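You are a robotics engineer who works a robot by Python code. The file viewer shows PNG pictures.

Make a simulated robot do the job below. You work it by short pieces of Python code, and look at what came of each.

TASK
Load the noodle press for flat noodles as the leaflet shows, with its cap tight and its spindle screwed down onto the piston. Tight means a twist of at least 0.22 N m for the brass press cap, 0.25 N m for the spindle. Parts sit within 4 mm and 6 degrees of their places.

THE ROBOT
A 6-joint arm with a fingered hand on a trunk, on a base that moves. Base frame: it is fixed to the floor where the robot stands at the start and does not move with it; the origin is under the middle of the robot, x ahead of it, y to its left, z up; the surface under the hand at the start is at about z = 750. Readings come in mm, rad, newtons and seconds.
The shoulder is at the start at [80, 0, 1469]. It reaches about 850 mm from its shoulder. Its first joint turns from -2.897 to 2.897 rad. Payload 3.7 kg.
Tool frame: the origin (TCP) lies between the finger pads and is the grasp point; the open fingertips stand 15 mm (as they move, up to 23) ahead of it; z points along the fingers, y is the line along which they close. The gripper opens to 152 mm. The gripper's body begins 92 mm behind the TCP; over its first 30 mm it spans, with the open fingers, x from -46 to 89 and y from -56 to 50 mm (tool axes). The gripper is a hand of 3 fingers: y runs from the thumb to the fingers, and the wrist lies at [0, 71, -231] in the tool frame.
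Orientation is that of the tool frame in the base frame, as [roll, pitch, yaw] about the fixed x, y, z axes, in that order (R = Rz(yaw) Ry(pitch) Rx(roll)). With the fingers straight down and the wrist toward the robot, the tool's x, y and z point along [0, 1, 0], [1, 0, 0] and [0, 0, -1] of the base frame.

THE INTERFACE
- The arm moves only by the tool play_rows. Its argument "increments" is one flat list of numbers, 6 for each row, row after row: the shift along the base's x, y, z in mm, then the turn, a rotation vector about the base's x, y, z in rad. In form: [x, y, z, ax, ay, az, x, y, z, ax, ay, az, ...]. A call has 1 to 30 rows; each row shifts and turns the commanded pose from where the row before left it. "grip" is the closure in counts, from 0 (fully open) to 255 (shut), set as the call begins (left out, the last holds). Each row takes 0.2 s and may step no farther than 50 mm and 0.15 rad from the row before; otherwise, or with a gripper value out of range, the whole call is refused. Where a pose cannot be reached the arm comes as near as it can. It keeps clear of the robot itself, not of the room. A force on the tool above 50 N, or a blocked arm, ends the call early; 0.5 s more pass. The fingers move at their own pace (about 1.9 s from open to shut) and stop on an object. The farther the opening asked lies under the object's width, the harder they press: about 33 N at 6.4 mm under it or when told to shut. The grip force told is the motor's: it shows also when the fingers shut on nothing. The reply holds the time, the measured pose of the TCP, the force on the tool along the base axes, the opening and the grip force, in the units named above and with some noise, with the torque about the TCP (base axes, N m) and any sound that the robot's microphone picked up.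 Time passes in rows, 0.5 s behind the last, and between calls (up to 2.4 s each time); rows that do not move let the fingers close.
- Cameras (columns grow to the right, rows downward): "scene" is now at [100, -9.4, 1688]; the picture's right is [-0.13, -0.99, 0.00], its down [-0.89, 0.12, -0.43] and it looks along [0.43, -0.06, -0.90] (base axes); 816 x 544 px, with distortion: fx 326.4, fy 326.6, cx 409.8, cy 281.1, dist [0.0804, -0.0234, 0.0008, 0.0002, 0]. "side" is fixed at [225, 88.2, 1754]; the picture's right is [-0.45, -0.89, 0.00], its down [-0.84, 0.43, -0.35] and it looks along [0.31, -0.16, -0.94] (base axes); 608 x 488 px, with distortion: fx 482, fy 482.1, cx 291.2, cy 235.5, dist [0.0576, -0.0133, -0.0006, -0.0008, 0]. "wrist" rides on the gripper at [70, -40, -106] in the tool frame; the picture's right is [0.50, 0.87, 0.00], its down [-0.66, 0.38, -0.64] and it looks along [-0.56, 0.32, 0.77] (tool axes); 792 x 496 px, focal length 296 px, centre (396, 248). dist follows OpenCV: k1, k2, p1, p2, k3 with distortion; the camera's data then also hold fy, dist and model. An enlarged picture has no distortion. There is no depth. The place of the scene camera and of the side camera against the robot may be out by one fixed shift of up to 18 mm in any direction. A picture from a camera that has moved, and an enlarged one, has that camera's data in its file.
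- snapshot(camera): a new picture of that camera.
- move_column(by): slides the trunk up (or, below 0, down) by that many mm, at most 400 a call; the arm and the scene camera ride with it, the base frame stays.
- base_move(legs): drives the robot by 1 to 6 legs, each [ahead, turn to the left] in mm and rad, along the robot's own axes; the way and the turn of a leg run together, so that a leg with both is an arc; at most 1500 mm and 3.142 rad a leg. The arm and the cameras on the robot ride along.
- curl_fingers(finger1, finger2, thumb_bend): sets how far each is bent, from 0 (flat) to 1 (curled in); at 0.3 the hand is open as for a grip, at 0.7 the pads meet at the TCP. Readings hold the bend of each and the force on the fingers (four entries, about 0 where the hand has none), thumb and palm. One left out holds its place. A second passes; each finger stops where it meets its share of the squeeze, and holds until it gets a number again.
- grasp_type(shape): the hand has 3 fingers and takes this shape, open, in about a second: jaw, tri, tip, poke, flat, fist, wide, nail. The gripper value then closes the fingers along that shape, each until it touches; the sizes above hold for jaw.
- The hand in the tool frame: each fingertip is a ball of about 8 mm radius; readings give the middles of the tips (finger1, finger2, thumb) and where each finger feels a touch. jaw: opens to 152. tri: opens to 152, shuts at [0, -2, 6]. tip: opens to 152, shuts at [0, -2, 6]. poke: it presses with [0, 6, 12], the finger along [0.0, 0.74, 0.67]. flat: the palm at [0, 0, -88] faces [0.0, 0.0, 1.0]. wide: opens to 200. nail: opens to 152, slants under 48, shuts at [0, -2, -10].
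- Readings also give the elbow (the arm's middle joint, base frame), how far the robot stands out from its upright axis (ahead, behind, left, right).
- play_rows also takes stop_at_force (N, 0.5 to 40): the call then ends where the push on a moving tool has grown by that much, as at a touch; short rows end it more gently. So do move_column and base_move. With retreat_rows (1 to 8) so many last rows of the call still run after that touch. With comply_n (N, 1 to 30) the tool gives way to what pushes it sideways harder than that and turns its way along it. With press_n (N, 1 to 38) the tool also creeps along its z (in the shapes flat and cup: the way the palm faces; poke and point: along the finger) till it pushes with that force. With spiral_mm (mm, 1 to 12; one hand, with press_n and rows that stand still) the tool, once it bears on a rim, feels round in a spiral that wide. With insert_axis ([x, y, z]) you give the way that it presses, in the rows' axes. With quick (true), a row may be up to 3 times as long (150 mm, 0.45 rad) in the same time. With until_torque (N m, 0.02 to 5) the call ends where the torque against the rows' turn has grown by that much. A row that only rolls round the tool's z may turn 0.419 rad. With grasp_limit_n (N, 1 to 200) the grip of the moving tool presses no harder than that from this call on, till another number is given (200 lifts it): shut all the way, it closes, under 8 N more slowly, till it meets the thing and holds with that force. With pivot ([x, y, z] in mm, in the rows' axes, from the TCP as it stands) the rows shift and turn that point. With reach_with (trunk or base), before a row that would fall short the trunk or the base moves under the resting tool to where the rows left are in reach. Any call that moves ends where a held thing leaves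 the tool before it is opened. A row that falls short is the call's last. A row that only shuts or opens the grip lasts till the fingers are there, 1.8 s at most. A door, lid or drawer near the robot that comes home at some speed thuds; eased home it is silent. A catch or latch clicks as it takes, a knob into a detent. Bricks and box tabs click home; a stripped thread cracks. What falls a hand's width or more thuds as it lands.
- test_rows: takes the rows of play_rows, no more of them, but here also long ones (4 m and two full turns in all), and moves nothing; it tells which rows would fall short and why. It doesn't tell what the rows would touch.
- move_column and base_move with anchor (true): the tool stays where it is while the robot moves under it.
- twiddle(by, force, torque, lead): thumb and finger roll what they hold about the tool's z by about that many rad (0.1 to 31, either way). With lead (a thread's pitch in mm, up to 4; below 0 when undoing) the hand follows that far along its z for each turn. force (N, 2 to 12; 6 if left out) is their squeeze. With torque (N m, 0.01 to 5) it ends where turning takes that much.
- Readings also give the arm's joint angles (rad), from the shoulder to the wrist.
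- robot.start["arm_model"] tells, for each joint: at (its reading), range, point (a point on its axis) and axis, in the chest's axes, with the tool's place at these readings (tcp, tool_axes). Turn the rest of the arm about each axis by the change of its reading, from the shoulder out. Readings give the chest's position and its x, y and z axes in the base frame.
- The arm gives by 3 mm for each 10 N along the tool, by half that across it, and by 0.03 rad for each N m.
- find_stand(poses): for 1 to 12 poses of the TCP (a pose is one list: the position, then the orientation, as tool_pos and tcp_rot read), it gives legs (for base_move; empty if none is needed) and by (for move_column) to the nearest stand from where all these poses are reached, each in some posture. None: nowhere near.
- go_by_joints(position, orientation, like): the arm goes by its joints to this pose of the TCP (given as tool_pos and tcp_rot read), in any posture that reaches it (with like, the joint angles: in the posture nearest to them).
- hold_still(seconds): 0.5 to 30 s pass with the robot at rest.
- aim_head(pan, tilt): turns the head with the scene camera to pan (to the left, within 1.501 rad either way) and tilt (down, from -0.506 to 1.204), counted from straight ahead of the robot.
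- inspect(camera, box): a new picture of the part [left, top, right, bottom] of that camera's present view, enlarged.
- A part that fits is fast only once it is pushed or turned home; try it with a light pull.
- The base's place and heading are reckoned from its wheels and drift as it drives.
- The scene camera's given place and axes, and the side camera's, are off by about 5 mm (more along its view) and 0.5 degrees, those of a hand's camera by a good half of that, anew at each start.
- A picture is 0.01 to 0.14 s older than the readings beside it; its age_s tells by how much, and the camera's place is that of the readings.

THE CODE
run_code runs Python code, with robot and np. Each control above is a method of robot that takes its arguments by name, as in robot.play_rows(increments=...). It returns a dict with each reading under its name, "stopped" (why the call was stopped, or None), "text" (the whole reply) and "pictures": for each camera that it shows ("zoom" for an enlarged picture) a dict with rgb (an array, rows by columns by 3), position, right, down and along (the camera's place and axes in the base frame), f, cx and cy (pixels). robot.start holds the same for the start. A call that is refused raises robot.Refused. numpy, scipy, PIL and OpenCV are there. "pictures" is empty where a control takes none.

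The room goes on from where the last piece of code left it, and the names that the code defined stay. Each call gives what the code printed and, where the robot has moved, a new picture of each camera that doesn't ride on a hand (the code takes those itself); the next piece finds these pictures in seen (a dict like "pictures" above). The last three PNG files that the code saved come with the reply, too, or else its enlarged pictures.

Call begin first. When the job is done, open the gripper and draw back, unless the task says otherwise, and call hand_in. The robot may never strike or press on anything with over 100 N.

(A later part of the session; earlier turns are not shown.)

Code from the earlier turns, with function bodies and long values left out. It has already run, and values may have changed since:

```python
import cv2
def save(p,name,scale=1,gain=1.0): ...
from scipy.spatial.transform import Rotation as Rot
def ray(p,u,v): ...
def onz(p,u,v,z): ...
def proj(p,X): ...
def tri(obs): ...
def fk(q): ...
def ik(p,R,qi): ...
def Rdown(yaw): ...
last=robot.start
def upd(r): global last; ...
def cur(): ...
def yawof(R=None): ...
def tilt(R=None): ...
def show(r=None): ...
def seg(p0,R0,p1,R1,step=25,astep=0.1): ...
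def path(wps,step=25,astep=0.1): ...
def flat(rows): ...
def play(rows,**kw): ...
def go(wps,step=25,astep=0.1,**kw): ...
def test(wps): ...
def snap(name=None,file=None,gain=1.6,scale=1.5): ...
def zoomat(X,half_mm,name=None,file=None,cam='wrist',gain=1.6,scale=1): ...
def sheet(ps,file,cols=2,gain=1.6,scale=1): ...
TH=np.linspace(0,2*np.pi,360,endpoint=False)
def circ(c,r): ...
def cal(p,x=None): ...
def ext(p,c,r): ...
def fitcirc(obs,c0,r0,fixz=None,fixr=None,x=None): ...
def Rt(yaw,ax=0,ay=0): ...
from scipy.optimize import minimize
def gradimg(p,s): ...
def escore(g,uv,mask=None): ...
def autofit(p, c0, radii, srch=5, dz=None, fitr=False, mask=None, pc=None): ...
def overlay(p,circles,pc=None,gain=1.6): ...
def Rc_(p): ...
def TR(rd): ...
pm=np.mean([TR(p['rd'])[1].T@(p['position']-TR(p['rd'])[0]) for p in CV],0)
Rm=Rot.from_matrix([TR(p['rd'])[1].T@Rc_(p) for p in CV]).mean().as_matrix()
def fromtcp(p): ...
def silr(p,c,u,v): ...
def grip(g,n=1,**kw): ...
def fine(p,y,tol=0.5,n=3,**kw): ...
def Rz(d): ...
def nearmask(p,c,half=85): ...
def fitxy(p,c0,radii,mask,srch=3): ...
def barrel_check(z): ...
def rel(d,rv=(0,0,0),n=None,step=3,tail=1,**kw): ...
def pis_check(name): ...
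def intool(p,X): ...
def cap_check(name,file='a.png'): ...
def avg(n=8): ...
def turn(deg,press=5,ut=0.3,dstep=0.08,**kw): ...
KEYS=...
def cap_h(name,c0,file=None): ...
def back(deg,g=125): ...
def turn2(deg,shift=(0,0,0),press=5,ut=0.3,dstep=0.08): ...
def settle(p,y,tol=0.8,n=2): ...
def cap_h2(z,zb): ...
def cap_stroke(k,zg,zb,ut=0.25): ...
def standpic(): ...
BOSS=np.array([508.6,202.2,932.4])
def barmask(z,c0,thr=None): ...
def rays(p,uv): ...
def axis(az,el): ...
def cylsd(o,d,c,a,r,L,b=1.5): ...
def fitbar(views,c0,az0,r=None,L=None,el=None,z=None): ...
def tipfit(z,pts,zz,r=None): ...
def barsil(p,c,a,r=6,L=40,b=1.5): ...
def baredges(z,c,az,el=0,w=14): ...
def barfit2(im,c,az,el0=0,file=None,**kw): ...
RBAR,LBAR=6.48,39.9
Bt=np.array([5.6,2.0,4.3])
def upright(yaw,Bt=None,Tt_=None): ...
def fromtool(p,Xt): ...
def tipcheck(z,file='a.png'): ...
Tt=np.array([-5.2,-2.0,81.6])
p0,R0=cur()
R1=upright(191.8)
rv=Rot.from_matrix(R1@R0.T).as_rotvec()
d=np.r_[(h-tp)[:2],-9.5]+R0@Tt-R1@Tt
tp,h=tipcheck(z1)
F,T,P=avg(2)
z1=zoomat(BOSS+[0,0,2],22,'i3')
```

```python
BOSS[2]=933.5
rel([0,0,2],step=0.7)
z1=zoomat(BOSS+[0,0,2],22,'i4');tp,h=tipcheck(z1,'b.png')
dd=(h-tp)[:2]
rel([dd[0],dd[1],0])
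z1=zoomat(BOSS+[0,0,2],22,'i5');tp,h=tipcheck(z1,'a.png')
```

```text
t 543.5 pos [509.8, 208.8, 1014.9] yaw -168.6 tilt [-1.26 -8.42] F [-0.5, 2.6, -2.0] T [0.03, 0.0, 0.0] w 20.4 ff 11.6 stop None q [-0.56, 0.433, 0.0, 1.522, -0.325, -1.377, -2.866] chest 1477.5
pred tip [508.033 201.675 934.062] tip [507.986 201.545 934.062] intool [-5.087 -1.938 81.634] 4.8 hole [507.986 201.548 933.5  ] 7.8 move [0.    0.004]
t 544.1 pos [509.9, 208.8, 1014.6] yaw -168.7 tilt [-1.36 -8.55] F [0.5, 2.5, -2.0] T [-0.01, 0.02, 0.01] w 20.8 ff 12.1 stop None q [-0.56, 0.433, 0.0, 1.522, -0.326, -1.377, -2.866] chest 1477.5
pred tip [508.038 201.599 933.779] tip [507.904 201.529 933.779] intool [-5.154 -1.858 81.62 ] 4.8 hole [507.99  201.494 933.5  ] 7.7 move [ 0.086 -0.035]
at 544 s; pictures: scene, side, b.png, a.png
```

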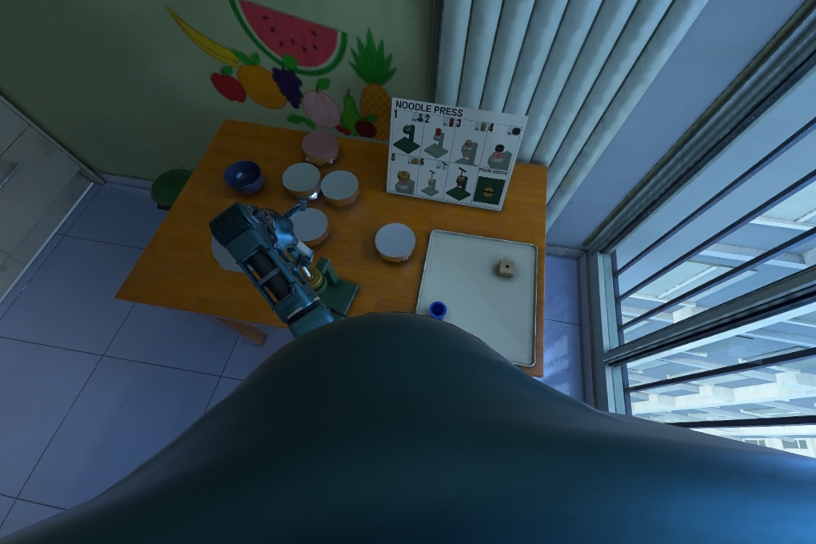

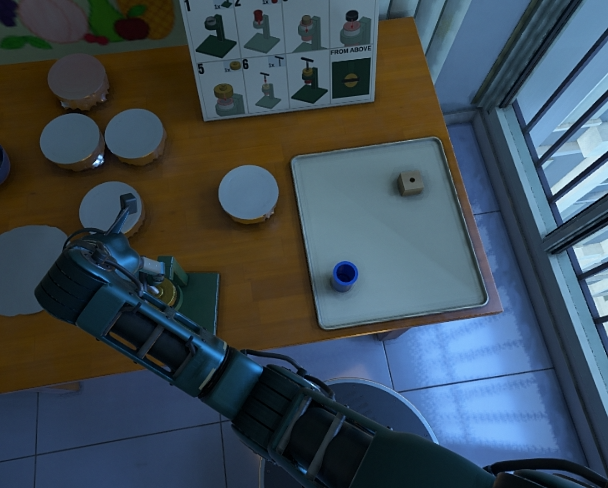

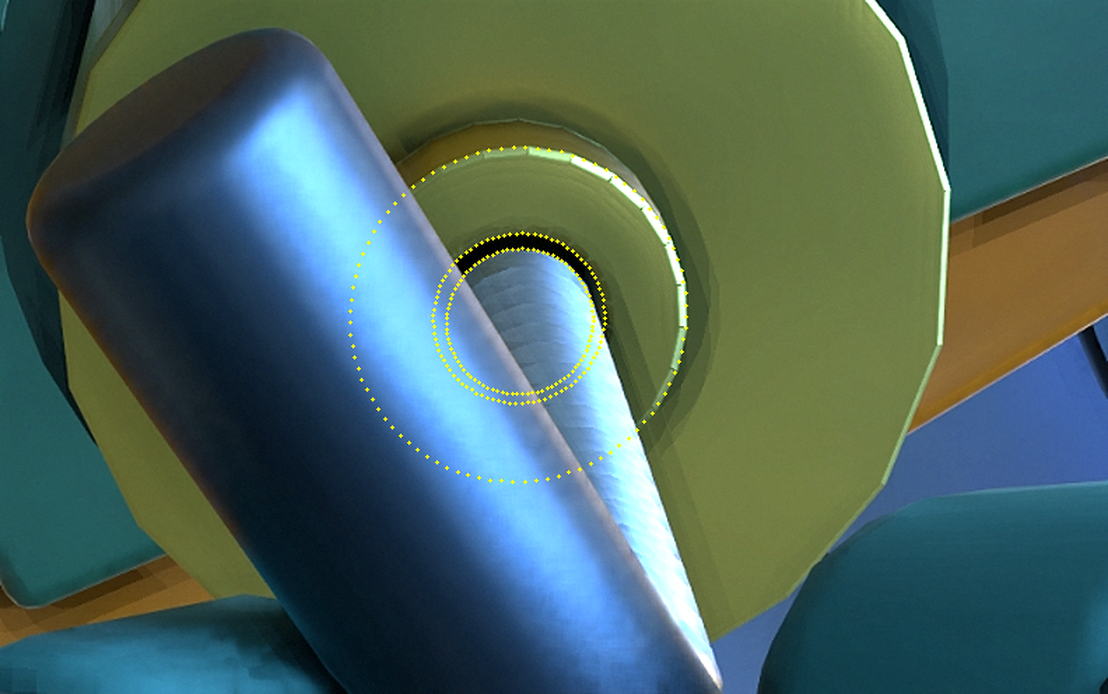

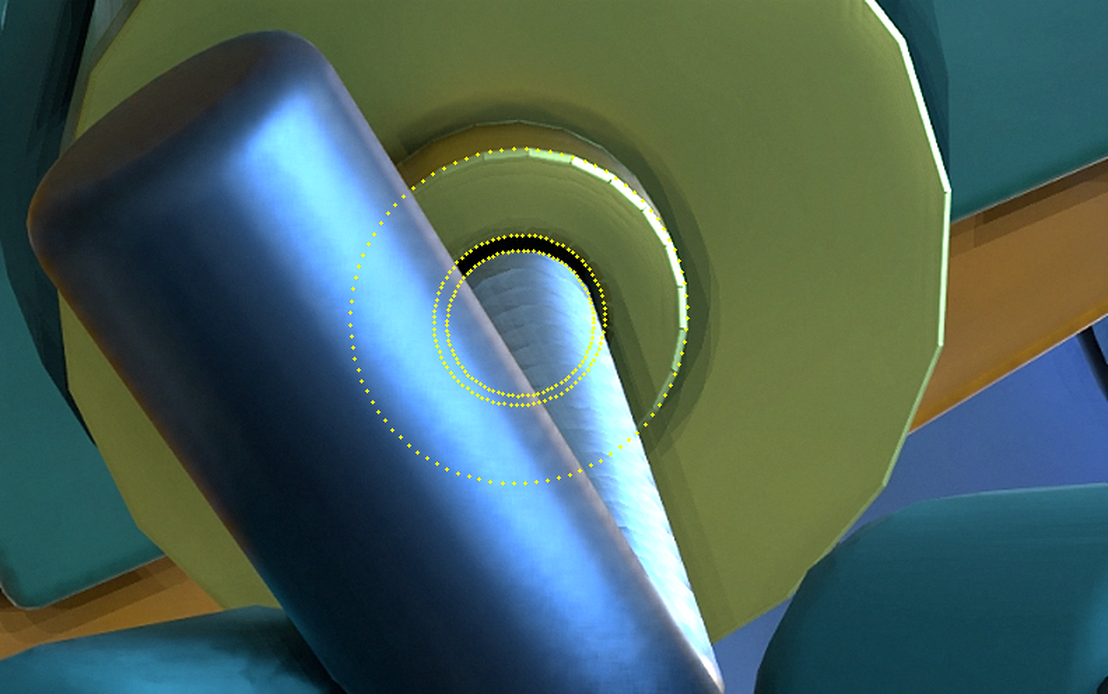

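```python
rel([0,0.4,-2.5],step=0.7,stop_at_force=6);F,T,P=avg(2)
def turn3(deg,piv,dz=0,shift=(0,0),ut=0.2,dstep=0.05,**kw):
    n=max(1,int(np.ceil(abs(np.radians(deg))/dstep)))
    rows=[[shift[0]/n,shift[1]/n,dz/n,0,0,np.radians(deg)/n]]*n
    if ut: kw['until_torque']=ut
    r=upd(robot.play_rows(increments=flat(rows),pivot=[float(x) for x in piv],**kw));show(r)
    ex=[l for l in r['text'].split('\n') if l.split(':')[0] not in KEYS]
    if ex: print('   ',ex)
    return r
for k in range(3):
    r=turn3(-30,cur()[1]@Bt,dz=-0.25);F,T,P=avg(2);print(last['fingertips'],last['finger forces'])
    if r['stopped'] or np.hypot(F[0],F[1])>5: break
z1=zoomat(BOSS+[0,0,2],22,'i6');z2=zoomat(cur()[0]-[0,0,25],55,'i6b')
sheet([z1,z2],'a.png',gain=2,cols=1,scale=1.2)
```

```text
t 545.3 pos [509.9, 209.0, 1014.4] yaw -168.7 tilt [-1.28 -8.36] F [-1.2, 1.0, -0.2] T [0.0, 0.03, -0.01] w 21.2 ff 12.1 stop None q [-0.56, 0.435, 0.0, 1.517, -0.326, -1.375, -2.864] chest 1477.5
avg F [-0.28   0.555 -0.565] T [-0.005  0.005 -0.025] P [ 509.4  209.8 1014.6]
t 548.9 pos [513.1, 207.3, 1013.9] yaw 161.5 tilt [-5.29 -6.67] F [0.6, -0.8, -0.7] T [-0.01, -0.01, 0.05] w 21.2 ff 11.3 stop None q [-0.586, 0.538, 0.0, 1.335, -0.572, -1.532, -2.363] chest 1477.5
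avg F [ 0.21  -0.21   0.115] T [-0.005  0.03   0.01 ] P [ 513.   207.3 1013.9]
[[16.7, 8.9, 5.1], [-8.5, 4.9, 1.3], [0.7, -11.2, 2.1]] [10.9, 4.9, 0.0, 0.1, 6.5, 0.0]
t 552.5 pos [515.6, 204.7, 1013.7] yaw 131.3 tilt [-7.8  -3.08] F [-0.1, -0.6, 0.1] T [-0.03, 0.02, 0.07] w 21.2 ff 11.9 stop None q [-0.571, 0.656, 0.0, 1.115, -0.67, -1.744, -1.902] chest 1477.5
avg F [ 0.23  -0.48   0.165] T [-0.015  0.025  0.055] P [ 515.6  204.7 1013.7]
[[16.7, 8.9, 5.1], [-8.5, 4.9, 1.3], [-0.1, -9.6, 2.5]] [11.0, 5.4, 0.0, 0.1, 6.4, 0.0]
t 556.0 pos [515.7, 200.7, 1013.4] yaw 101.3 tilt [-8.36  1.29] F [0.2, -1.6, -1.8] T [0.0, 0.0, 0.04] w 21.2 ff 11.5 stop None q [-0.527, 0.766, 0.0, 0.901, -0.614, -1.951, -1.442] chest 1477.8
avg F [ 1.48 -1.51 -2.23] T [-0.03   0.01   0.045] P [ 515.6   200.7  1013.45]
[[16.3, 9.7, 6.0], [-8.5, 4.9, 1.3], [0.0, -10.8, 2.6]] [10.2, 6.1, 0.1, 0.0, 7.2, 0.0]
at 557 s; pictures: scene, side, a.png
```

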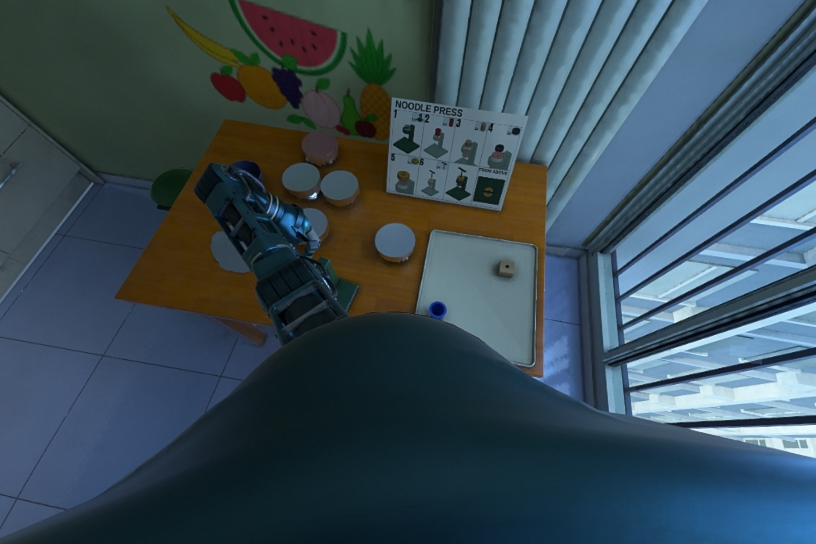

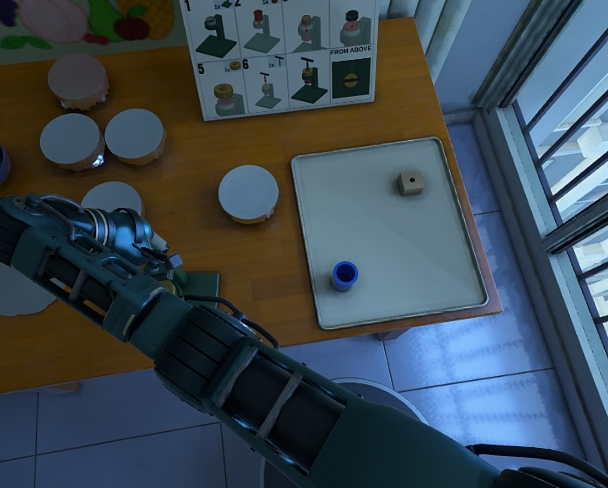

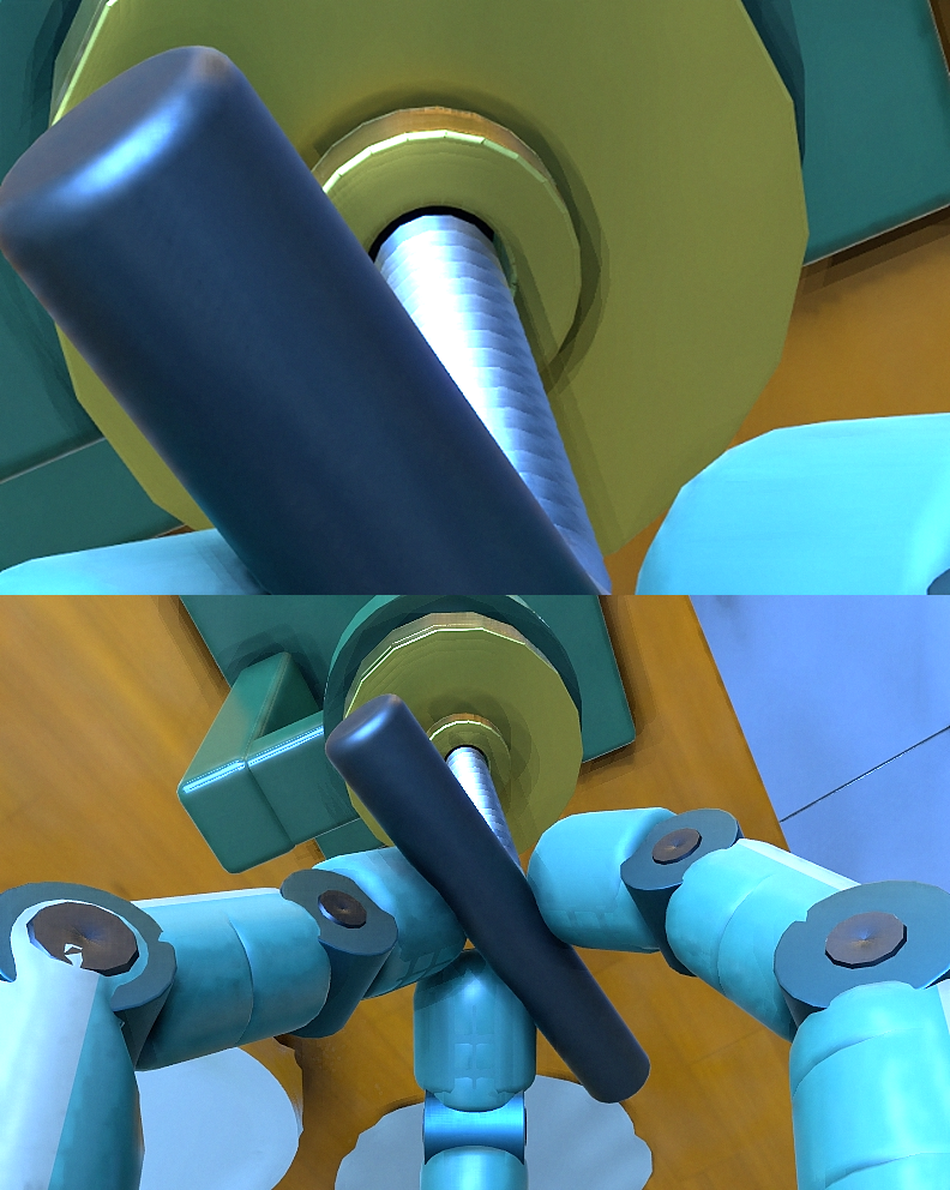

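```python
rel([0.3,-0.3,-1.2],step=0.6);F,T,P=avg(1)
r=grip(200,2);print(r['width'],r['finger forces'],r['fingertips'])
upd(robot.hold_still(seconds=2));show()
z2=zoomat(cur()[0]-[0,0,25],55,'i7')
rb=barfit2(z2,np.r_[BOSS[:2],1010],71.3,file='a.png');print(rb)
```

```text
t 557.8 pos [515.7, 200.7, 1013.1] yaw 101.4 tilt [-8.36  1.27] F [1.6, -1.6, 1.8] T [0.01, 0.04, 0.03] w 21.2 ff 11.9 stop None q [-0.527, 0.771, 0.0, 0.888, -0.613, -1.943, -1.44] chest 1477.8
avg F [ 0.9  -1.23  1.84] T [0.04 0.02 0.05] P [ 515.7  200.7 1013. ]
33.8 [0.1, 0.0, 0.1, 0.0, 0.0, 0.0] [[21.6, 12.8, 5.8], [-21.8, 12.5, 6.1], [0.4, -24.8, 6.3]]
t 561.5 pos [516.3, 200.4, 1013.3] yaw 101.2 tilt [-8.24  1.27] F [0.2, 1.0, -0.7] T [-0.02, 0.02, 0.0] w 33.8 ff 0.2 stop None q [-0.527, 0.771, 0.0, 0.888, -0.613, -1.944, -1.438] chest 1477.7
(array([ 507.694,  202.919, 1008.363]), np.float64(74.107421581437), np.float64(2.7435443071855956), 6.48, 39.9, np.float64(0.15419376148214803))
at 562 s; pictures: scene, side, a.png
```

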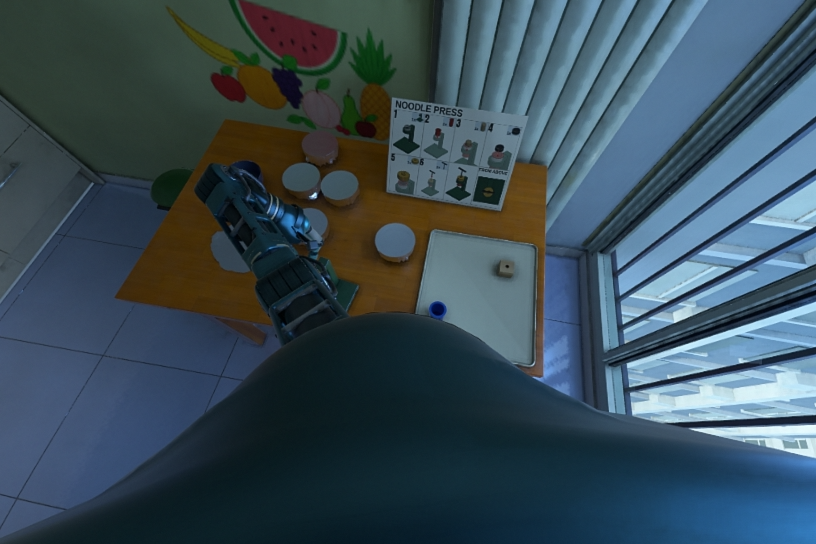

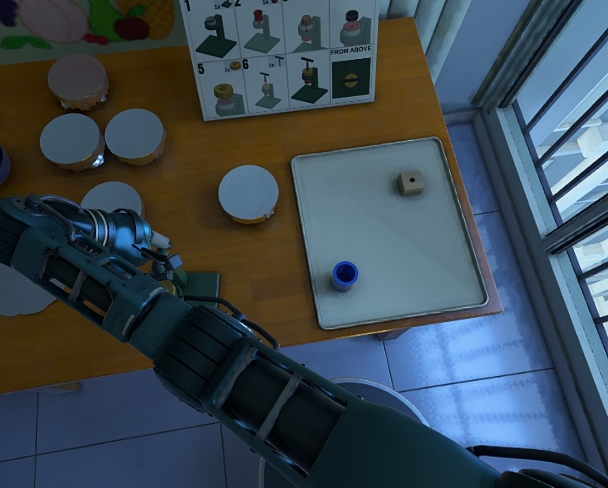

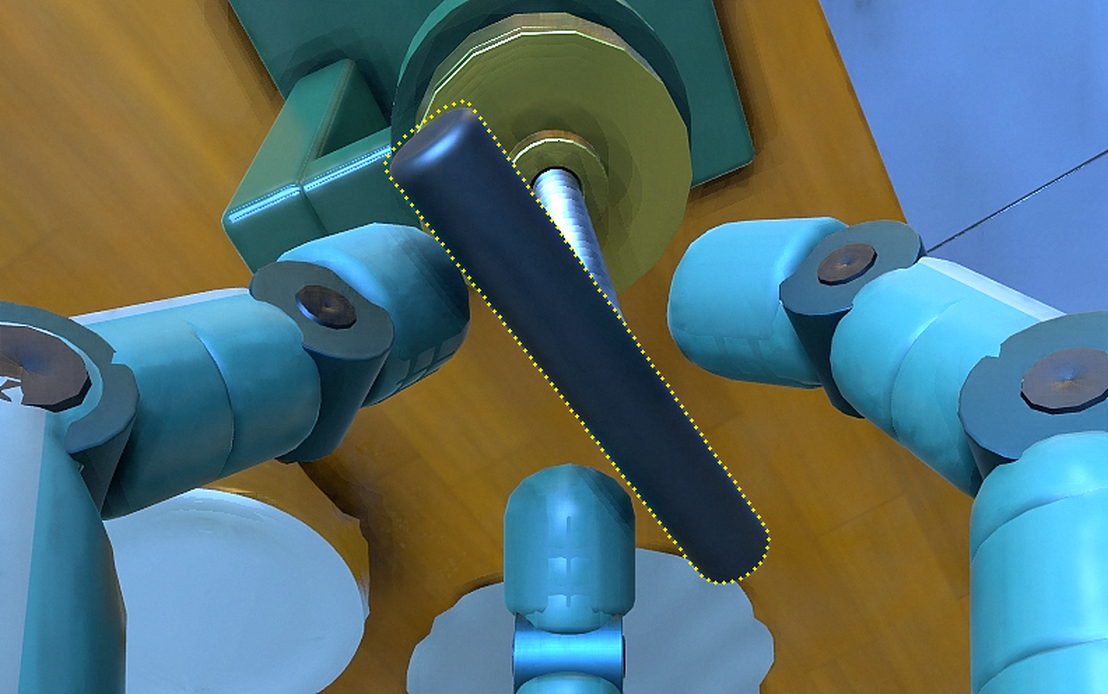

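```python
AXY=np.array([508.6,202.0])
q=np.array([-0.5,0.4,0,1.5,-0.3,-1.3,-2.8])
for y in range(195,95,-10):
    q,e=ik(np.r_[AXY,1015]-[0,0,1477],Rdown(np.radians(y)),q);print(y,q,round(e,3))
grip(70,2)
def gripplan(beta,ymax=192):
    Y=ymax-((ymax-(beta+90))%60)
    for off in (60,-60,180):
        if abs(((Y+off-beta-90+90)%180)-90)<1: return Y,np.radians(Y+off),off
def barlook(beta,zb,name,file=None):
    z=zoomat(np.r_[AXY,zb-12],58,name)
    best=None;g=gradimg(z,2.0)
    for b in np.arange(beta-15,beta+15.1,1.5):
        for dz in (-3,-1.5,0,1.5,3):
            s=escore(g,barsil(cal(z),np.r_[AXY,zb+dz],axis(np.radians(b),0),RBAR,LBAR))
            if best is None or s>best[0]: best=(s,b,dz)
    rb=barfit2(z,np.r_[AXY,zb+best[2]],best[1],file=file,el=0)
    h,s2=fitxy(z,BOSS,[(10.8,0),(29.2,-6.5)],nearmask(z,BOSS,70),srch=2.5)
    print('bar',rb[0],'az %.1f'%rb[1],'rms %.2f'%rb[5],'boss',h,'tip z %.1f'%(rb[0][2]-78))
    return rb[0],rb[1]
Y,ph,off=gripplan(73);print(Y,off)
tg=np.r_[AXY-4.3*np.array([np.cos(ph),np.sin(ph)]),1015.3]
go([(np.r_[AXY,1015.5],upright(130)),(tg,Y)],astep=0.1);settle(tg,Y)
c,beta=barlook(73,1009.5,'b1','a.png')
```

```text
195 [-0.471  0.356  0.     1.642 -0.139 -1.312 -2.944] 0.0
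185 [-0.5    0.366  0.     1.625 -0.268 -1.344 -2.756] 0.0
175 [-0.526  0.384  0.     1.597 -0.386 -1.393 -2.575] 0.0
165 [-0.549  0.407  0.     1.558 -0.488 -1.456 -2.403] 0.0
155 [-0.567  0.435  0.     1.511 -0.573 -1.53  -2.239] 0.0
145 [-0.579  0.468  0.     1.455 -0.64  -1.611 -2.082] 0.0
135 [-0.587  0.504  0.     1.392 -0.688 -1.696 -1.93 ] 0.0
125 [-0.59   0.543  0.     1.323 -0.717 -1.782 -1.779] 0.0
115 [-0.588  0.584  0.     1.249 -0.727 -1.868 -1.628] 0.0
105 [-0.583  0.626  0.     1.171 -0.716 -1.949 -1.473] 0.0
163 180
t 565.7 pos [504.3, 204.6, 1014.8] yaw 163.2 tilt [ 0.24 -0.31] F [-0.4, 0.5, -0.3] T [-0.01, 0.0, -0.03] w 108.1 ff 0.1 stop None q [-0.567, 0.403, 0.0, 1.566, -0.517, -1.478, -2.365] chest 1477.7
t 567.9 pos [505.9, 202.2, 1015.4] yaw 163.0 tilt [ 0.26 -0.26] F [-1.0, 0.0, -0.2] T [0.0, 0.02, 0.0] w 108.1 ff 0.1 stop None q [-0.56, 0.408, 0.0, 1.562, -0.515, -1.478, -2.368] chest 1477.1
bar [ 508.412  204.851 1008.047] az 73.5 rms 0.12 boss [508.288 201.031 933.5  ] tip z 930.0
at 568 s; pictures: scene, side, a.png
```

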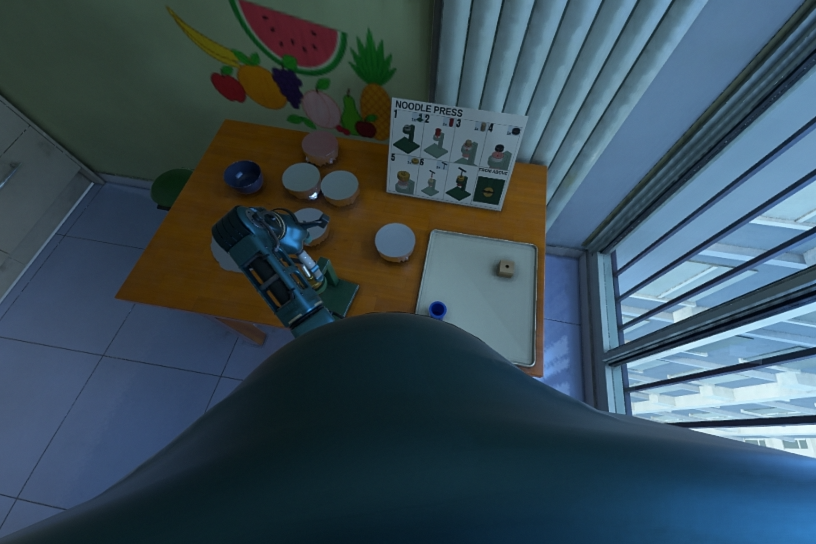

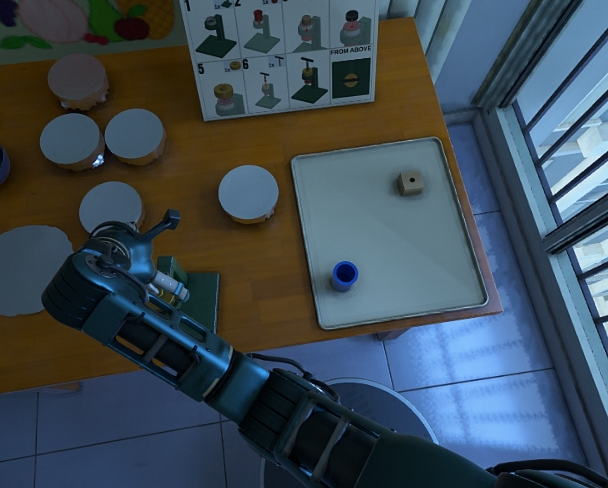

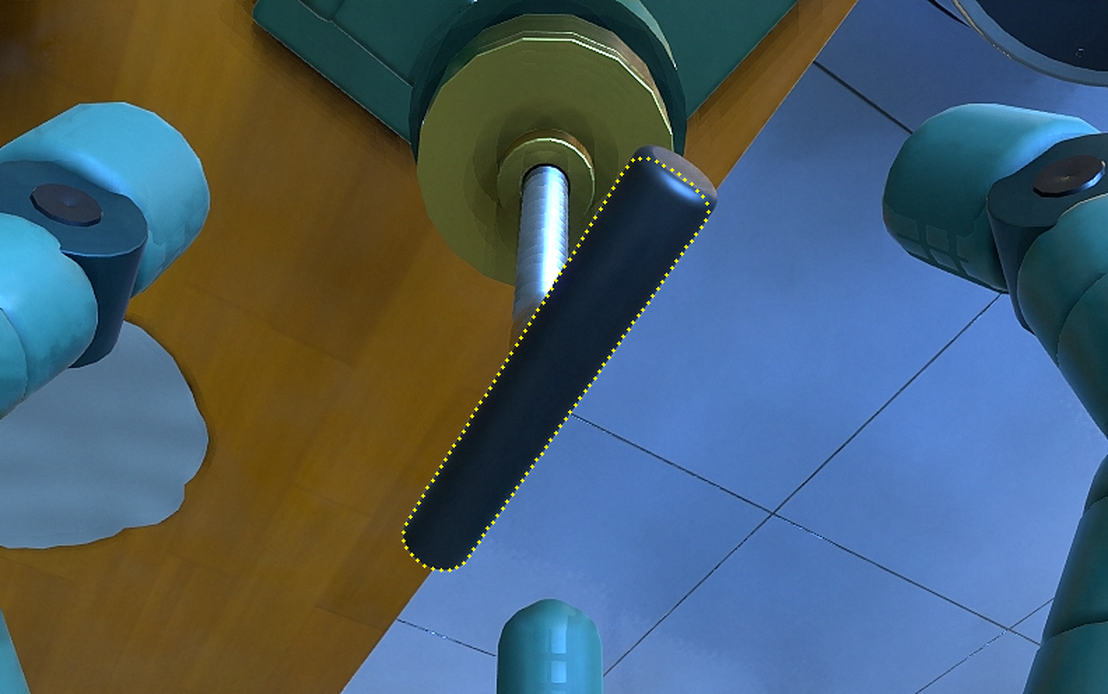

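```python
def barlook(beta,zb,name,file=None,rng=15):
    z=zoomat(np.r_[AXY,zb-18],62,name)
    h,s2=fitxy(z,BOSS,[(10.8,0),(29.2,-6.5)],nearmask(z,BOSS,70),srch=2.5)
    def sc(v,g): return -escore(g,barsil(cal(z),np.r_[h[:2]+v[2:4]*0.5,v[0]],axis(np.radians(v[1]),0),RBAR,LBAR))+0.15*(v[2]**2+v[3]**2)
    g=gradimg(z,2.0)
    best=min((sc(np.array([zz,b,0,0]),g),zz,b) for b in np.arange(beta-rng,beta+rng+.1,1.5) for zz in zb+np.arange(-3,3.1,1))
    v=np.array([best[1],best[2],0,0]);g=gradimg(z,1.2)
    v=minimize(sc,v,args=(g,),method='Nelder-Mead',options=dict(initial_simplex=v+np.r_[[[0]*4],np.eye(4)*0.7],xatol=0.02,fatol=1e-3)).x
    c=np.r_[h[:2]+v[2:4]*0.5,v[0]]
    print('   bar',c,'az %.1f'%v[1],'score %.1f'%-sc(v,g),'boss',h)
    if file:
        a=np.clip(z['rgb']*1.6,0,255).astype(np.uint8).copy()
        for u,w in barsil(cal(z),c,axis(np.radians(v[1]),0),RBAR,LBAR): cv2.circle(a,(int(round(u)),int(round(w))),1,(255,255,0),-1)
        save(a,file,1.2)
    return c,v[1]
c,beta=barlook(73,1009.5,'b1','a.png')
settle(tg,Y)
u=np.array([np.cos(ph),np.sin(ph),0])
for g in (200,209,214):
    r=grip(g,2,grasp_limit_n=12);print(g,r['width'],r.get('mean force'),r['finger forces'],r['fingertips'])
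for k in range(2):
    u=Rz(yawof()-Y)@np.array([np.cos(ph),np.sin(ph),0])
    r=turn3(-30,4.3*u,dz=-0.4,ut=0.15);F,T,P=avg(1);print(last['fingertips'],last['finger forces'])
    if r['stopped'] or np.hypot(F[0],F[1])>5: break
```

```text
bar [ 508.403  201.472 1010.981] az 73.4 score 4.3 boss [508.262 201.03  933.5  ]
t 570.2 pos [504.2, 203.3, 1013.7] yaw 162.9 tilt [-0.3  -0.27] F [0.7, -0.6, 0.1] T [0.0, 0.0, 0.02] w 108.1 ff 0.0 stop None q [-0.56, 0.407, 0.0, 1.557, -0.51, -1.48, -2.367] chest 1477.1
200 33.2 [0.05, 0.01, -0.2] [0.0, 0.0, 0.1, 0.0, 0.0, 0.0] [[21.0, 13.1, 5.5], [-21.0, 11.7, 5.6], [-0.1, -24.3, 6.8]]
209 27.9 [-0.4, 0.42, 0.1] [0.1, 0.0, 0.0, 0.1, 0.1, 0.0] [[19.6, 10.9, 7.3], [-19.3, 10.9, 5.9], [-0.1, -21.6, 5.9]]
214 24.2 [-0.88, 0.29, 0.03] [0.1, 0.2, 0.1, 0.1, 0.0, 0.1] [[16.0, 8.8, 5.1], [-17.6, 9.8, 5.6], [-0.3, -20.0, 6.1]]
t 577.3 pos [504.3, 205.3, 1014.2] yaw 133.4 tilt [-0.02 -0.23] F [-1.8, 1.4, -1.6] T [-0.03, 0.01, 0.0] w 24.0 ff 0.1 stop None q [-0.599, 0.508, 0.0, 1.382, -0.698, -1.717, -1.897] chest 1476.7
avg F [-1.31  1.55 -0.72] T [-0.02  0.01  0.06] P [ 504.2  205.2 1014.2]
[[18.0, 11.1, 6.9], [-18.4, 9.4, 5.7], [0.2, -20.8, 5.8]] [0.0, 2.0, 0.1, 0.0, 0.1, 0.0]
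t 580.3 pos [508.4, 205.6, 1013.8] yaw 103.4 tilt [-0.27 -0.1 ] F [-0.1, 2.7, 0.2] T [0.0, 0.01, 0.03] w 23.9 ff 0.1 stop None q [-0.588, 0.642, 0.0, 1.136, -0.709, -1.962, -1.436] chest 1476.7
avg F [-0.11  1.73 -0.4 ] T [0.01 0.05 0.01] P [ 508.2  205.5 1013.7]
[[18.0, 11.1, 6.9], [-18.0, 10.4, 5.8], [0.2, -20.8, 5.8]] [0.0, 1.8, 0.1, 0.0, 0.0, 0.1]
at 581 s; pictures: scene, side, a.png
```

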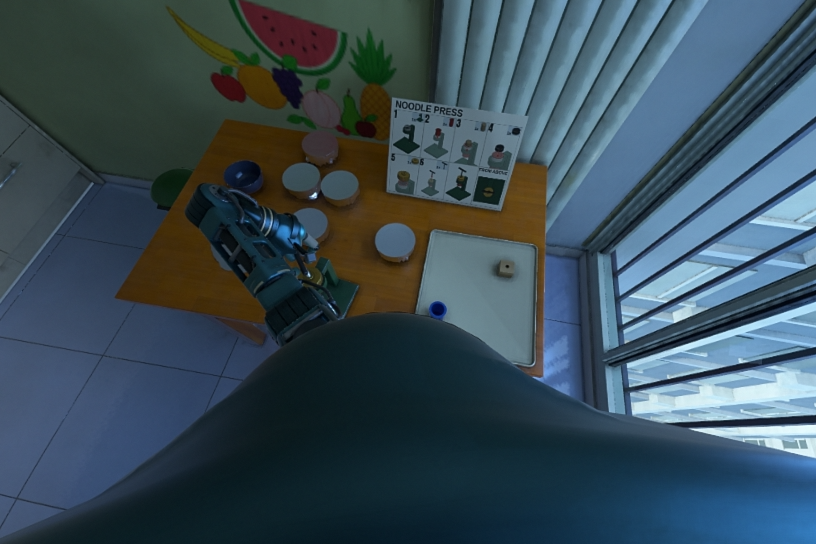

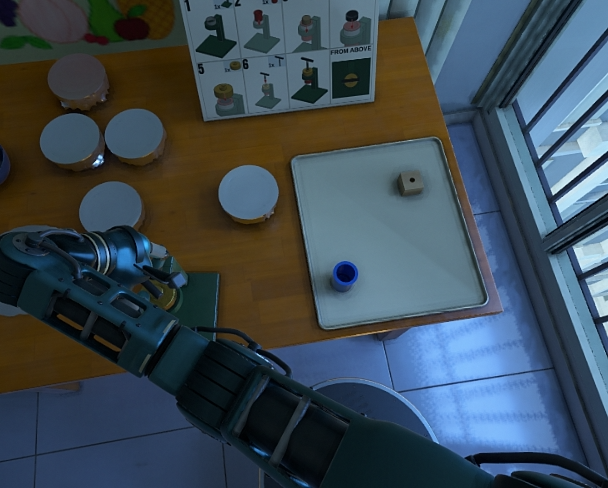

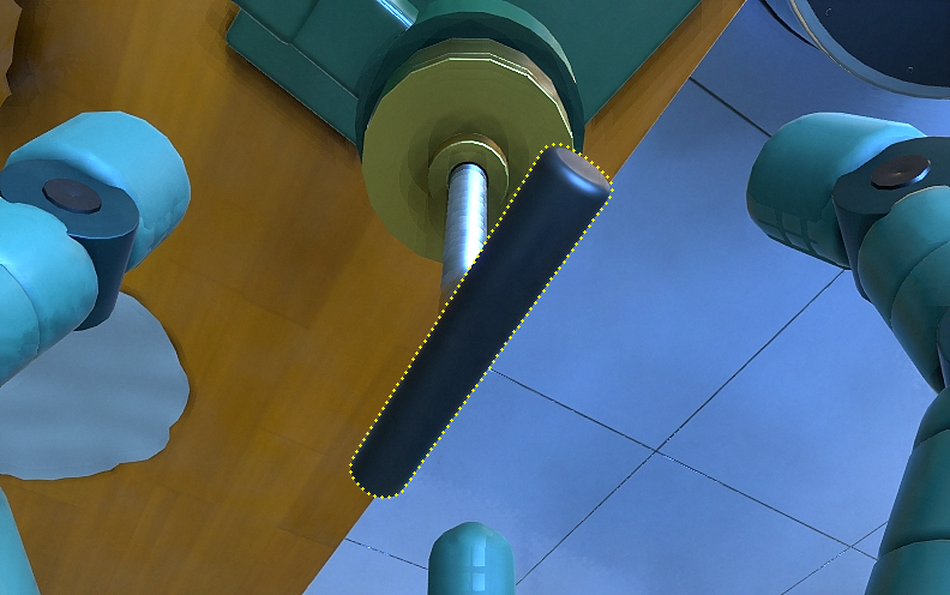

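```python
LOG=[(0,1011.0)];tot=0;bprev=73.4;zprev=1011.0
def sp_stroke(bguess,zguess,g=221,ut=0.13,yend=103,file='a.png',turnit=True):
    global tot,bprev,zprev
    grip(70,1)
    Y,ph,off=gripplan(bguess)
    tg=np.r_[AXY-4.0*np.array([np.cos(ph),np.sin(ph)]),zguess+5]
    play(path([(tg,Y)],astep=0.13)+[[0.]*6])
    c,beta=barlook(bguess,zguess,'bl',file)
    tot+=(bprev-beta)%180 if (bprev-beta)%180<170 else (bprev-beta)%180-180;bprev=beta;zprev=c[2];LOG.append((round(tot,1),round(c[2],2)))
    Y2=Y+(beta-bguess);ph=ph+np.radians(beta-bguess)
    if Y2>196: Y2-=60;Y2,ph,off=gripplan(beta)
    tg=np.r_[AXY-4.0*np.array([np.cos(ph),np.sin(ph)]),c[2]+5]
    settle(tg,Y2,tol=1.0)
    grip(200,1,grasp_limit_n=12);r=grip(g,2,grasp_limit_n=12);print('   grip',r['width'],r.get('mean force'),r['finger forces'],r['fingertips'])
    if not turnit: return Y2,ph
    ang=Y2-yend;n=2 if ang>40 else 1;y0=yawof()
    for k in range(n):
        u=Rz(yawof()-y0)@np.array([np.cos(ph),np.sin(ph),0])
        r=turn3(-ang/n,4.0*u,dz=-ang/n/360*4,ut=ut);print('     ',last['finger forces'])
        if r['stopped']: break
    done=((y0-yawof())%360)
    return r['stopped'],beta-done+4,c[2]-done/360*4
st,bg,zg=None,73.4-60+7,1010.3
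for k in range(3):
    st,bg,zg=sp_stroke(bg,zg)
    if st: break
print(LOG)
```

```text
bar [ 508.931  202.358 1010.154] az 20.5 score 4.1 boss [509.02  202.049 933.5  ]
t 586.5 pos [509.4, 200.1, 1013.3] yaw 170.6 tilt [-0.11 -0.1 ] F [-0.4, 0.2, -0.9] T [-0.02, 0.02, 0.01] w 107.9 ff 0.0 stop None q [-0.532, 0.393, 0.0, 1.58, -0.431, -1.419, -2.503] chest 1476.8
   grip 20.3 [0.78, -1.52, 0.24] [4.8, 6.0, 0.0, 0.1, 5.0, 0.1] [[13.5, 8.0, 4.2], [-13.8, 7.5, 4.6], [0.5, -15.2, 4.4]]
t 592.8 pos [508.7, 198.0, 1015.8] yaw 137.1 tilt [ 0.08 -0.55] F [-0.1, -5.2, 1.1] T [-0.03, -0.01, 0.0] w 18.5 ff 1.1 stop None q [-0.586, 0.49, 0.0, 1.414, -0.691, -1.679, -1.967] chest 1477.2
      [3.0, 0.5, 0.0, 0.0, 0.9, 0.1]
t 595.6 pos [504.6, 199.1, 1014.0] yaw 103.4 tilt [-0.37  0.06] F [-1.5, -4.3, 0.1] T [-0.04, -0.01, 0.03] w 18.2 ff 3.5 stop None q [-0.581, 0.621, 0.0, 1.176, -0.714, -1.972, -1.454] chest 1475.8
      [5.4, 5.7, 0.0, 0.1, 4.1, 0.1]
   bar [ 507.778  202.056 1009.663] az -44.4 score 4.0 boss [507.628 201.645 933.5  ]
t 601.8 pos [510.9, 204.5, 1014.4] yaw 165.6 tilt [-0.29  0.37] F [0.1, 0.2, -0.8] T [0.02, 0.0, 0.01] w 108.8 ff 0.0 stop None q [-0.545, 0.414, 0.0, 1.548, -0.475, -1.447, -2.41] chest 1477.7
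   grip 21.8 [0.88, 1.09, 0.06] [7.7, 5.9, 0.0, 0.1, 4.6, 0.1] [[13.5, 8.1, 5.0], [-13.6, 8.2, 3.1], [-0.5, -16.8, 3.5]]
t 608.1 pos [514.1, 202.2, 1013.8] yaw 134.3 tilt [0.31 0.17] F [3.2, 2.1, 0.6] T [0.0, -0.01, 0.02] w 19.9 ff 4.4 stop None q [-0.585, 0.511, 0.0, 1.375, -0.689, -1.689, -1.911] chest 1477.8
      [6.2, 4.0, 0.1, 0.0, 5.2, 0.0]
t 610.8 pos [512.9, 199.2, 1013.6] yaw 102.8 tilt [ 0.3  -0.03] F [2.0, -0.9, 0.1] T [-0.01, -0.02, 0.02] w 22.0 ff 6.8 stop None q [-0.574, 0.637, 0.0, 1.148, -0.712, -1.955, -1.438] chest 1477.8
      [2.0, 1.4, 0.1, 0.0, 3.1, 0.1]
   bar [ 507.951  201.538 1008.902] az -103.7 score 4.4 boss [507.759 201.113 933.5  ]
t 616.2 pos [504.9, 203.2, 1014.2] yaw 166.8 tilt [-0.07  0.37] F [-0.3, -0.9, -0.2] T [-0.02, 0.0, -0.01] w 108.3 ff 0.1 stop None q [-0.55, 0.394, 0.0, 1.576, -0.469, -1.447, -2.424] chest 1476.4
   grip 19.6 [-0.52, 0.05, -0.24] [0.6, 0.7, 0.0, 0.1, 0.0, 0.1] [[16.6, 9.4, 5.5], [-17.1, 8.3, 5.6], [0.3, -18.9, 6.4]]
t 622.5 pos [504.9, 206.1, 1013.3] yaw 134.8 tilt [0.06 0.19] F [-1.8, 1.2, -1.7] T [-0.03, 0.02, 0.05] w 20.2 ff 0.1 stop None q [-0.597, 0.499, 0.0, 1.393, -0.689, -1.698, -1.918] chest 1476.4
      [0.0, 2.8, 0.1, 0.0, 0.4, 0.0]
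t 625.3 pos [507.6, 205.8, 1014.2] yaw 103.4 tilt [0.45 0.07] F [-0.2, 3.0, -0.8] T [0.03, 0.05, 0.08] w 20.3 ff 0.0 stop None q [-0.592, 0.632, 0.0, 1.154, -0.71, -1.958, -1.431] chest 1476.7
      [0.0, 2.5, 0.0, 0.1, 0.4, 0.1]
[(0, 1011.0), (np.float64(52.9), np.float64(1010.15)), (np.float64(117.8), np.float64(1009.66)), (np.float64(177.1), np.float64(1008.9))]
at 625 s; pictures: scene, side, a.png
```

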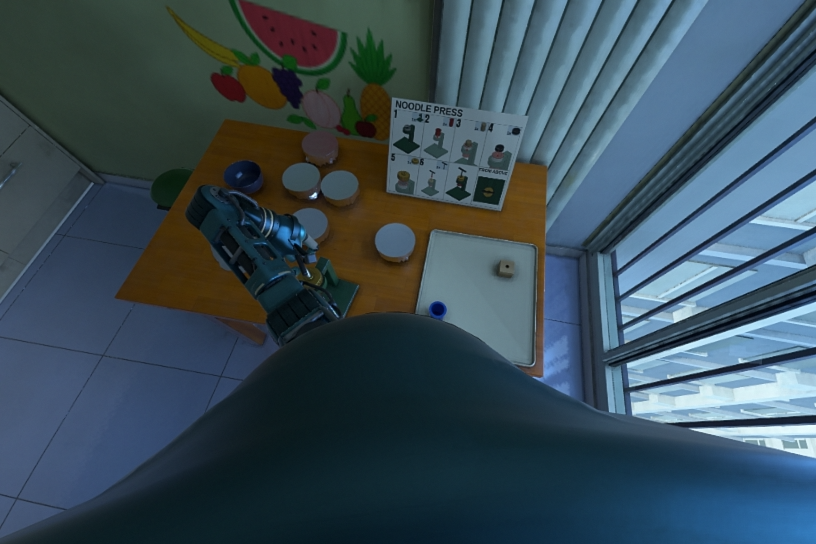

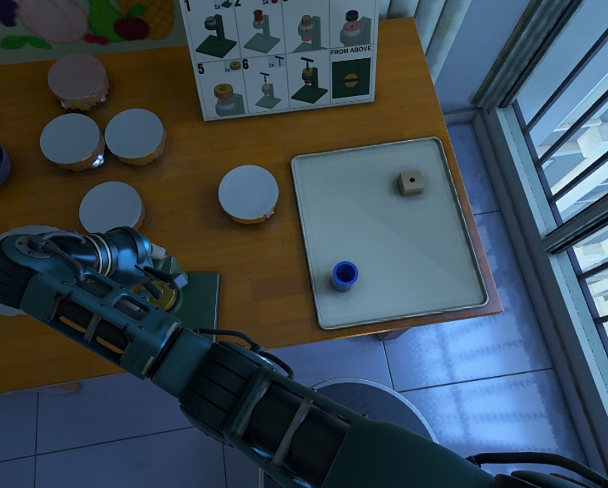

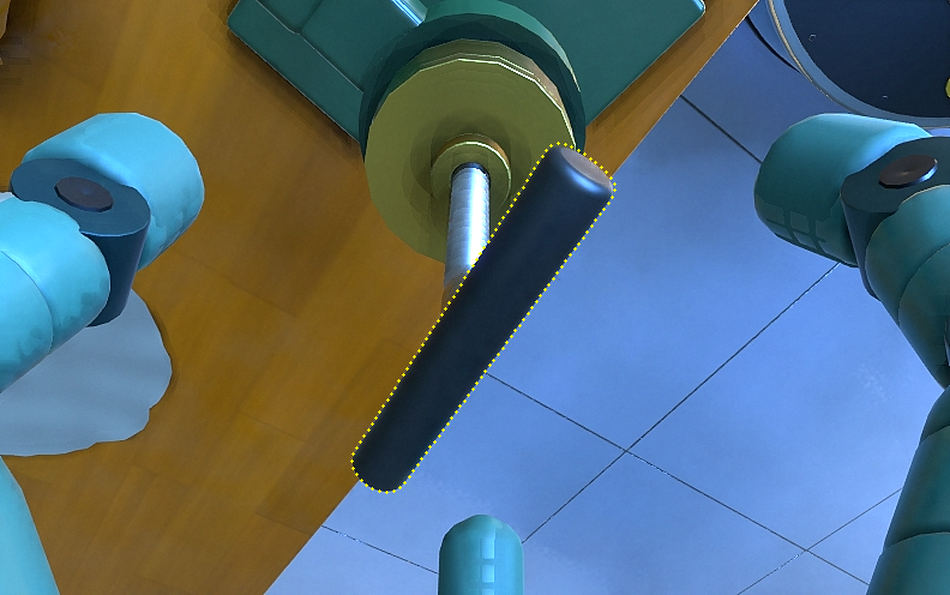

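```python
import io,contextlib
def quiet(f,*a,**k):
    s=io.StringIO()
    with contextlib.redirect_stdout(s): out=f(*a,**k)
    return out,s.getvalue()
def run_strokes(n,**kw):
    global st,bg,zg
    for k in range(n):
        (st,bg,zg),txt=quiet(sp_stroke,bg,zg,**kw)
        L=txt.split('\n');print(L[0]);print('   ',last['tool_pos'],'yaw %.0f'%yawof(),last['ft_force'],last['ft_torque'],last['finger forces'],st)
        if st or np.hypot(*last['ft_force'][:2])>6.5 or float(L[0].split('score')[1].split()[0])<3: print(txt);break
bg+=3
run_strokes(7,g=213)
print([(float(a),float(b)) for a,b in LOG])
```

```text
bar [ 508.36   201.724 1008.712] az -161.6 score 4.4 boss [508.327 201.306 933.5  ]
    [510.0, 198.1, 1014.0] yaw 165 [0.0, -0.3, 0.6] [-0.01, 0.0, 0.01] [0.5, 0.0, 0.0, 0.0, 0.1, 0.0] stopped in row 3: the held thing left the tool; the commanded pose is now the measured one
   bar [ 508.36   201.724 1008.712] az -161.6 score 4.4 boss [508.327 201.306 933.5  ]
t 634.3 pos [510.1, 198.6, 1013.7] yaw 168.4 tilt [-0.25 -0.18] F [0.4, 0.0, -0.5] T [0.02, 0.0, -0.01] w 105.8 ff 0.1 stop None q [-0.532, 0.4, 0.0, 1.566, -0.45, -1.429, -2.468] chest 1477.0
   grip 24.7 [-0.04, -1.22, 0.06] [3.7, 3.1, 0.0, 0.0, 1.5, 0.0] [[13.8, 7.9, 5.2], [-16.4, 8.5, 4.4], [-0.3, -16.7, 4.2]]
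t 638.5 pos [510.0, 198.1, 1014.0] yaw 164.7 tilt [-0.16 -0.02] F [0.0, -0.3, 0.6] T [-0.01, 0.0, 0.01] w 24.9 ff 0.0 stop stopped in row 3: the held thing left the tool; the commanded pose is now the measured one q [-0.539, 0.407, 0.0, 1.557, -0.485, -1.454, -2.405] chest 1477.0
    ['stopped in row 3: the held thing left the tool; the commanded pose is now the measured one']
      [0.5, 0.0, 0.0, 0.0, 0.1, 0.0]

[(0.0, 1011.0), (52.9, 1010.15), (117.8, 1009.66), (177.1, 1008.9), (235.0, 1008.71)]
at 639 s; pictures: scene, side, a.png
```

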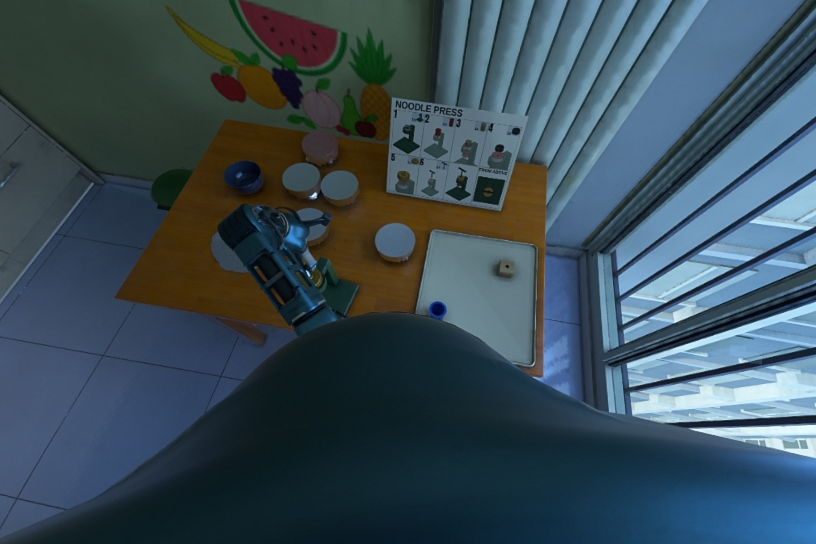

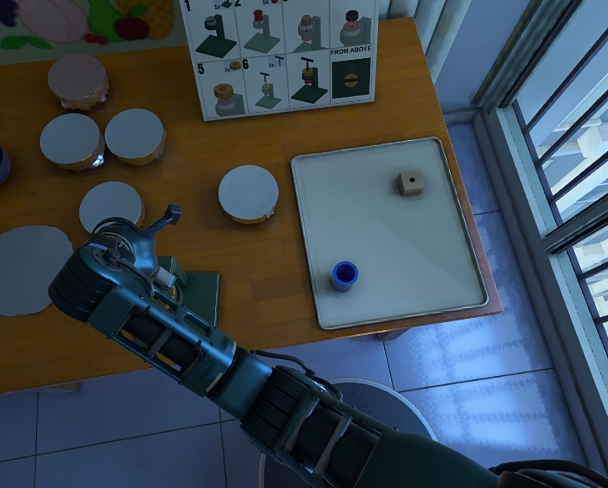

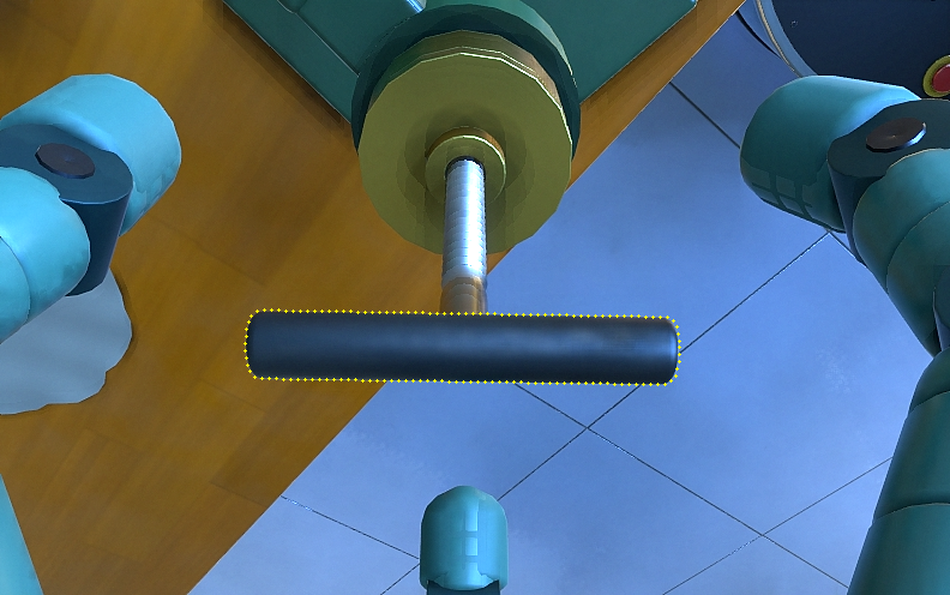

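```python
z=zoomat(np.r_[AXY,990],62);save(z,'b.png',1,1.8)
run_strokes(7,g=205)
print([(float(a),float(b)) for a,b in LOG])
```

```text
bar [ 508.429  201.683 1008.962] az -163.2 score 4.2 boss [508.322 201.276 933.5  ]
    [503.3, 199.5, 1014.5] yaw 103 [-0.4, -0.9, -0.4] [-0.04, -0.04, 0.04] [1.8, 0.0, 0.1, 0.1, 0.0, 0.0] None
   bar [ 507.712  201.101 1007.963] az -215.5 score 3.7 boss [507.517 200.641 933.5  ]
    [514.1, 201.4, 1012.2] yaw 103 [2.1, -0.2, 0.2] [0.02, -0.02, 0.05] [0.1, 0.0, 0.1, 0.0, 1.8, 0.1] None
   bar [ 509.3    201.515 1007.561] az -274.7 score 4.7 boss [509.258 201.153 933.5  ]
    [506.9, 207.9, 1013.1] yaw 103 [0.0, 2.1, -0.5] [-0.02, 0.0, 0.01] [0.0, 2.0, 0.0, 0.0, 0.0, 0.0] None
   bar [ 507.81   202.245 1007.864] az -337.9 score 4.4 boss [507.699 201.946 933.5  ]
    [503.6, 201.3, 1012.6] yaw 103 [-1.0, -1.1, -1.0] [-0.01, 0.01, 0.05] [1.6, 0.0, 0.1, 0.0, 0.0, 0.2] None
   bar [ 508.807  202.391 1006.576] az -398.8 score 4.0 boss [508.705 202.024 933.5  ]
    [513.1, 201.1, 1012.3] yaw 103 [2.1, -1.0, -0.7] [-0.01, 0.0, 0.05] [0.0, 0.0, 0.1, 0.1, 2.1, 0.0] None
   bar [ 509.392  203.314 1005.827] az -457.6 score 4.4 boss [509.242 202.972 933.5  ]
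    [507.6, 206.7, 1011.5] yaw 103 [-0.6, 1.5, -1.3] [-0.05, 0.02, 0.06] [0.0, 1.9, 0.0, 0.0, 0.1, 0.1] None
   bar [ 508.322  201.779 1005.502] az -520.5 score 4.2 boss [508.264 201.326 933.5  ]
    [504.4, 198.7, 1011.8] yaw 103 [-1.3, -2.1, -2.4] [-0.04, -0.02, 0.08] [2.0, 0.1, 0.0, 0.0, 0.0, 0.0] None
[(0.0, 1011.0), (52.9, 1010.15), (117.8, 1009.66), (177.1, 1008.9), (235.0, 1008.71), (236.6, 1008.96), (288.9, 1007.96), (348.1, 1007.56), (411.3, 1007.86), (472.2, 1006.58), (531.0, 1005.83), (593.9, 1005.5)]
at 737 s; pictures: scene, side, b.png, a.png
```

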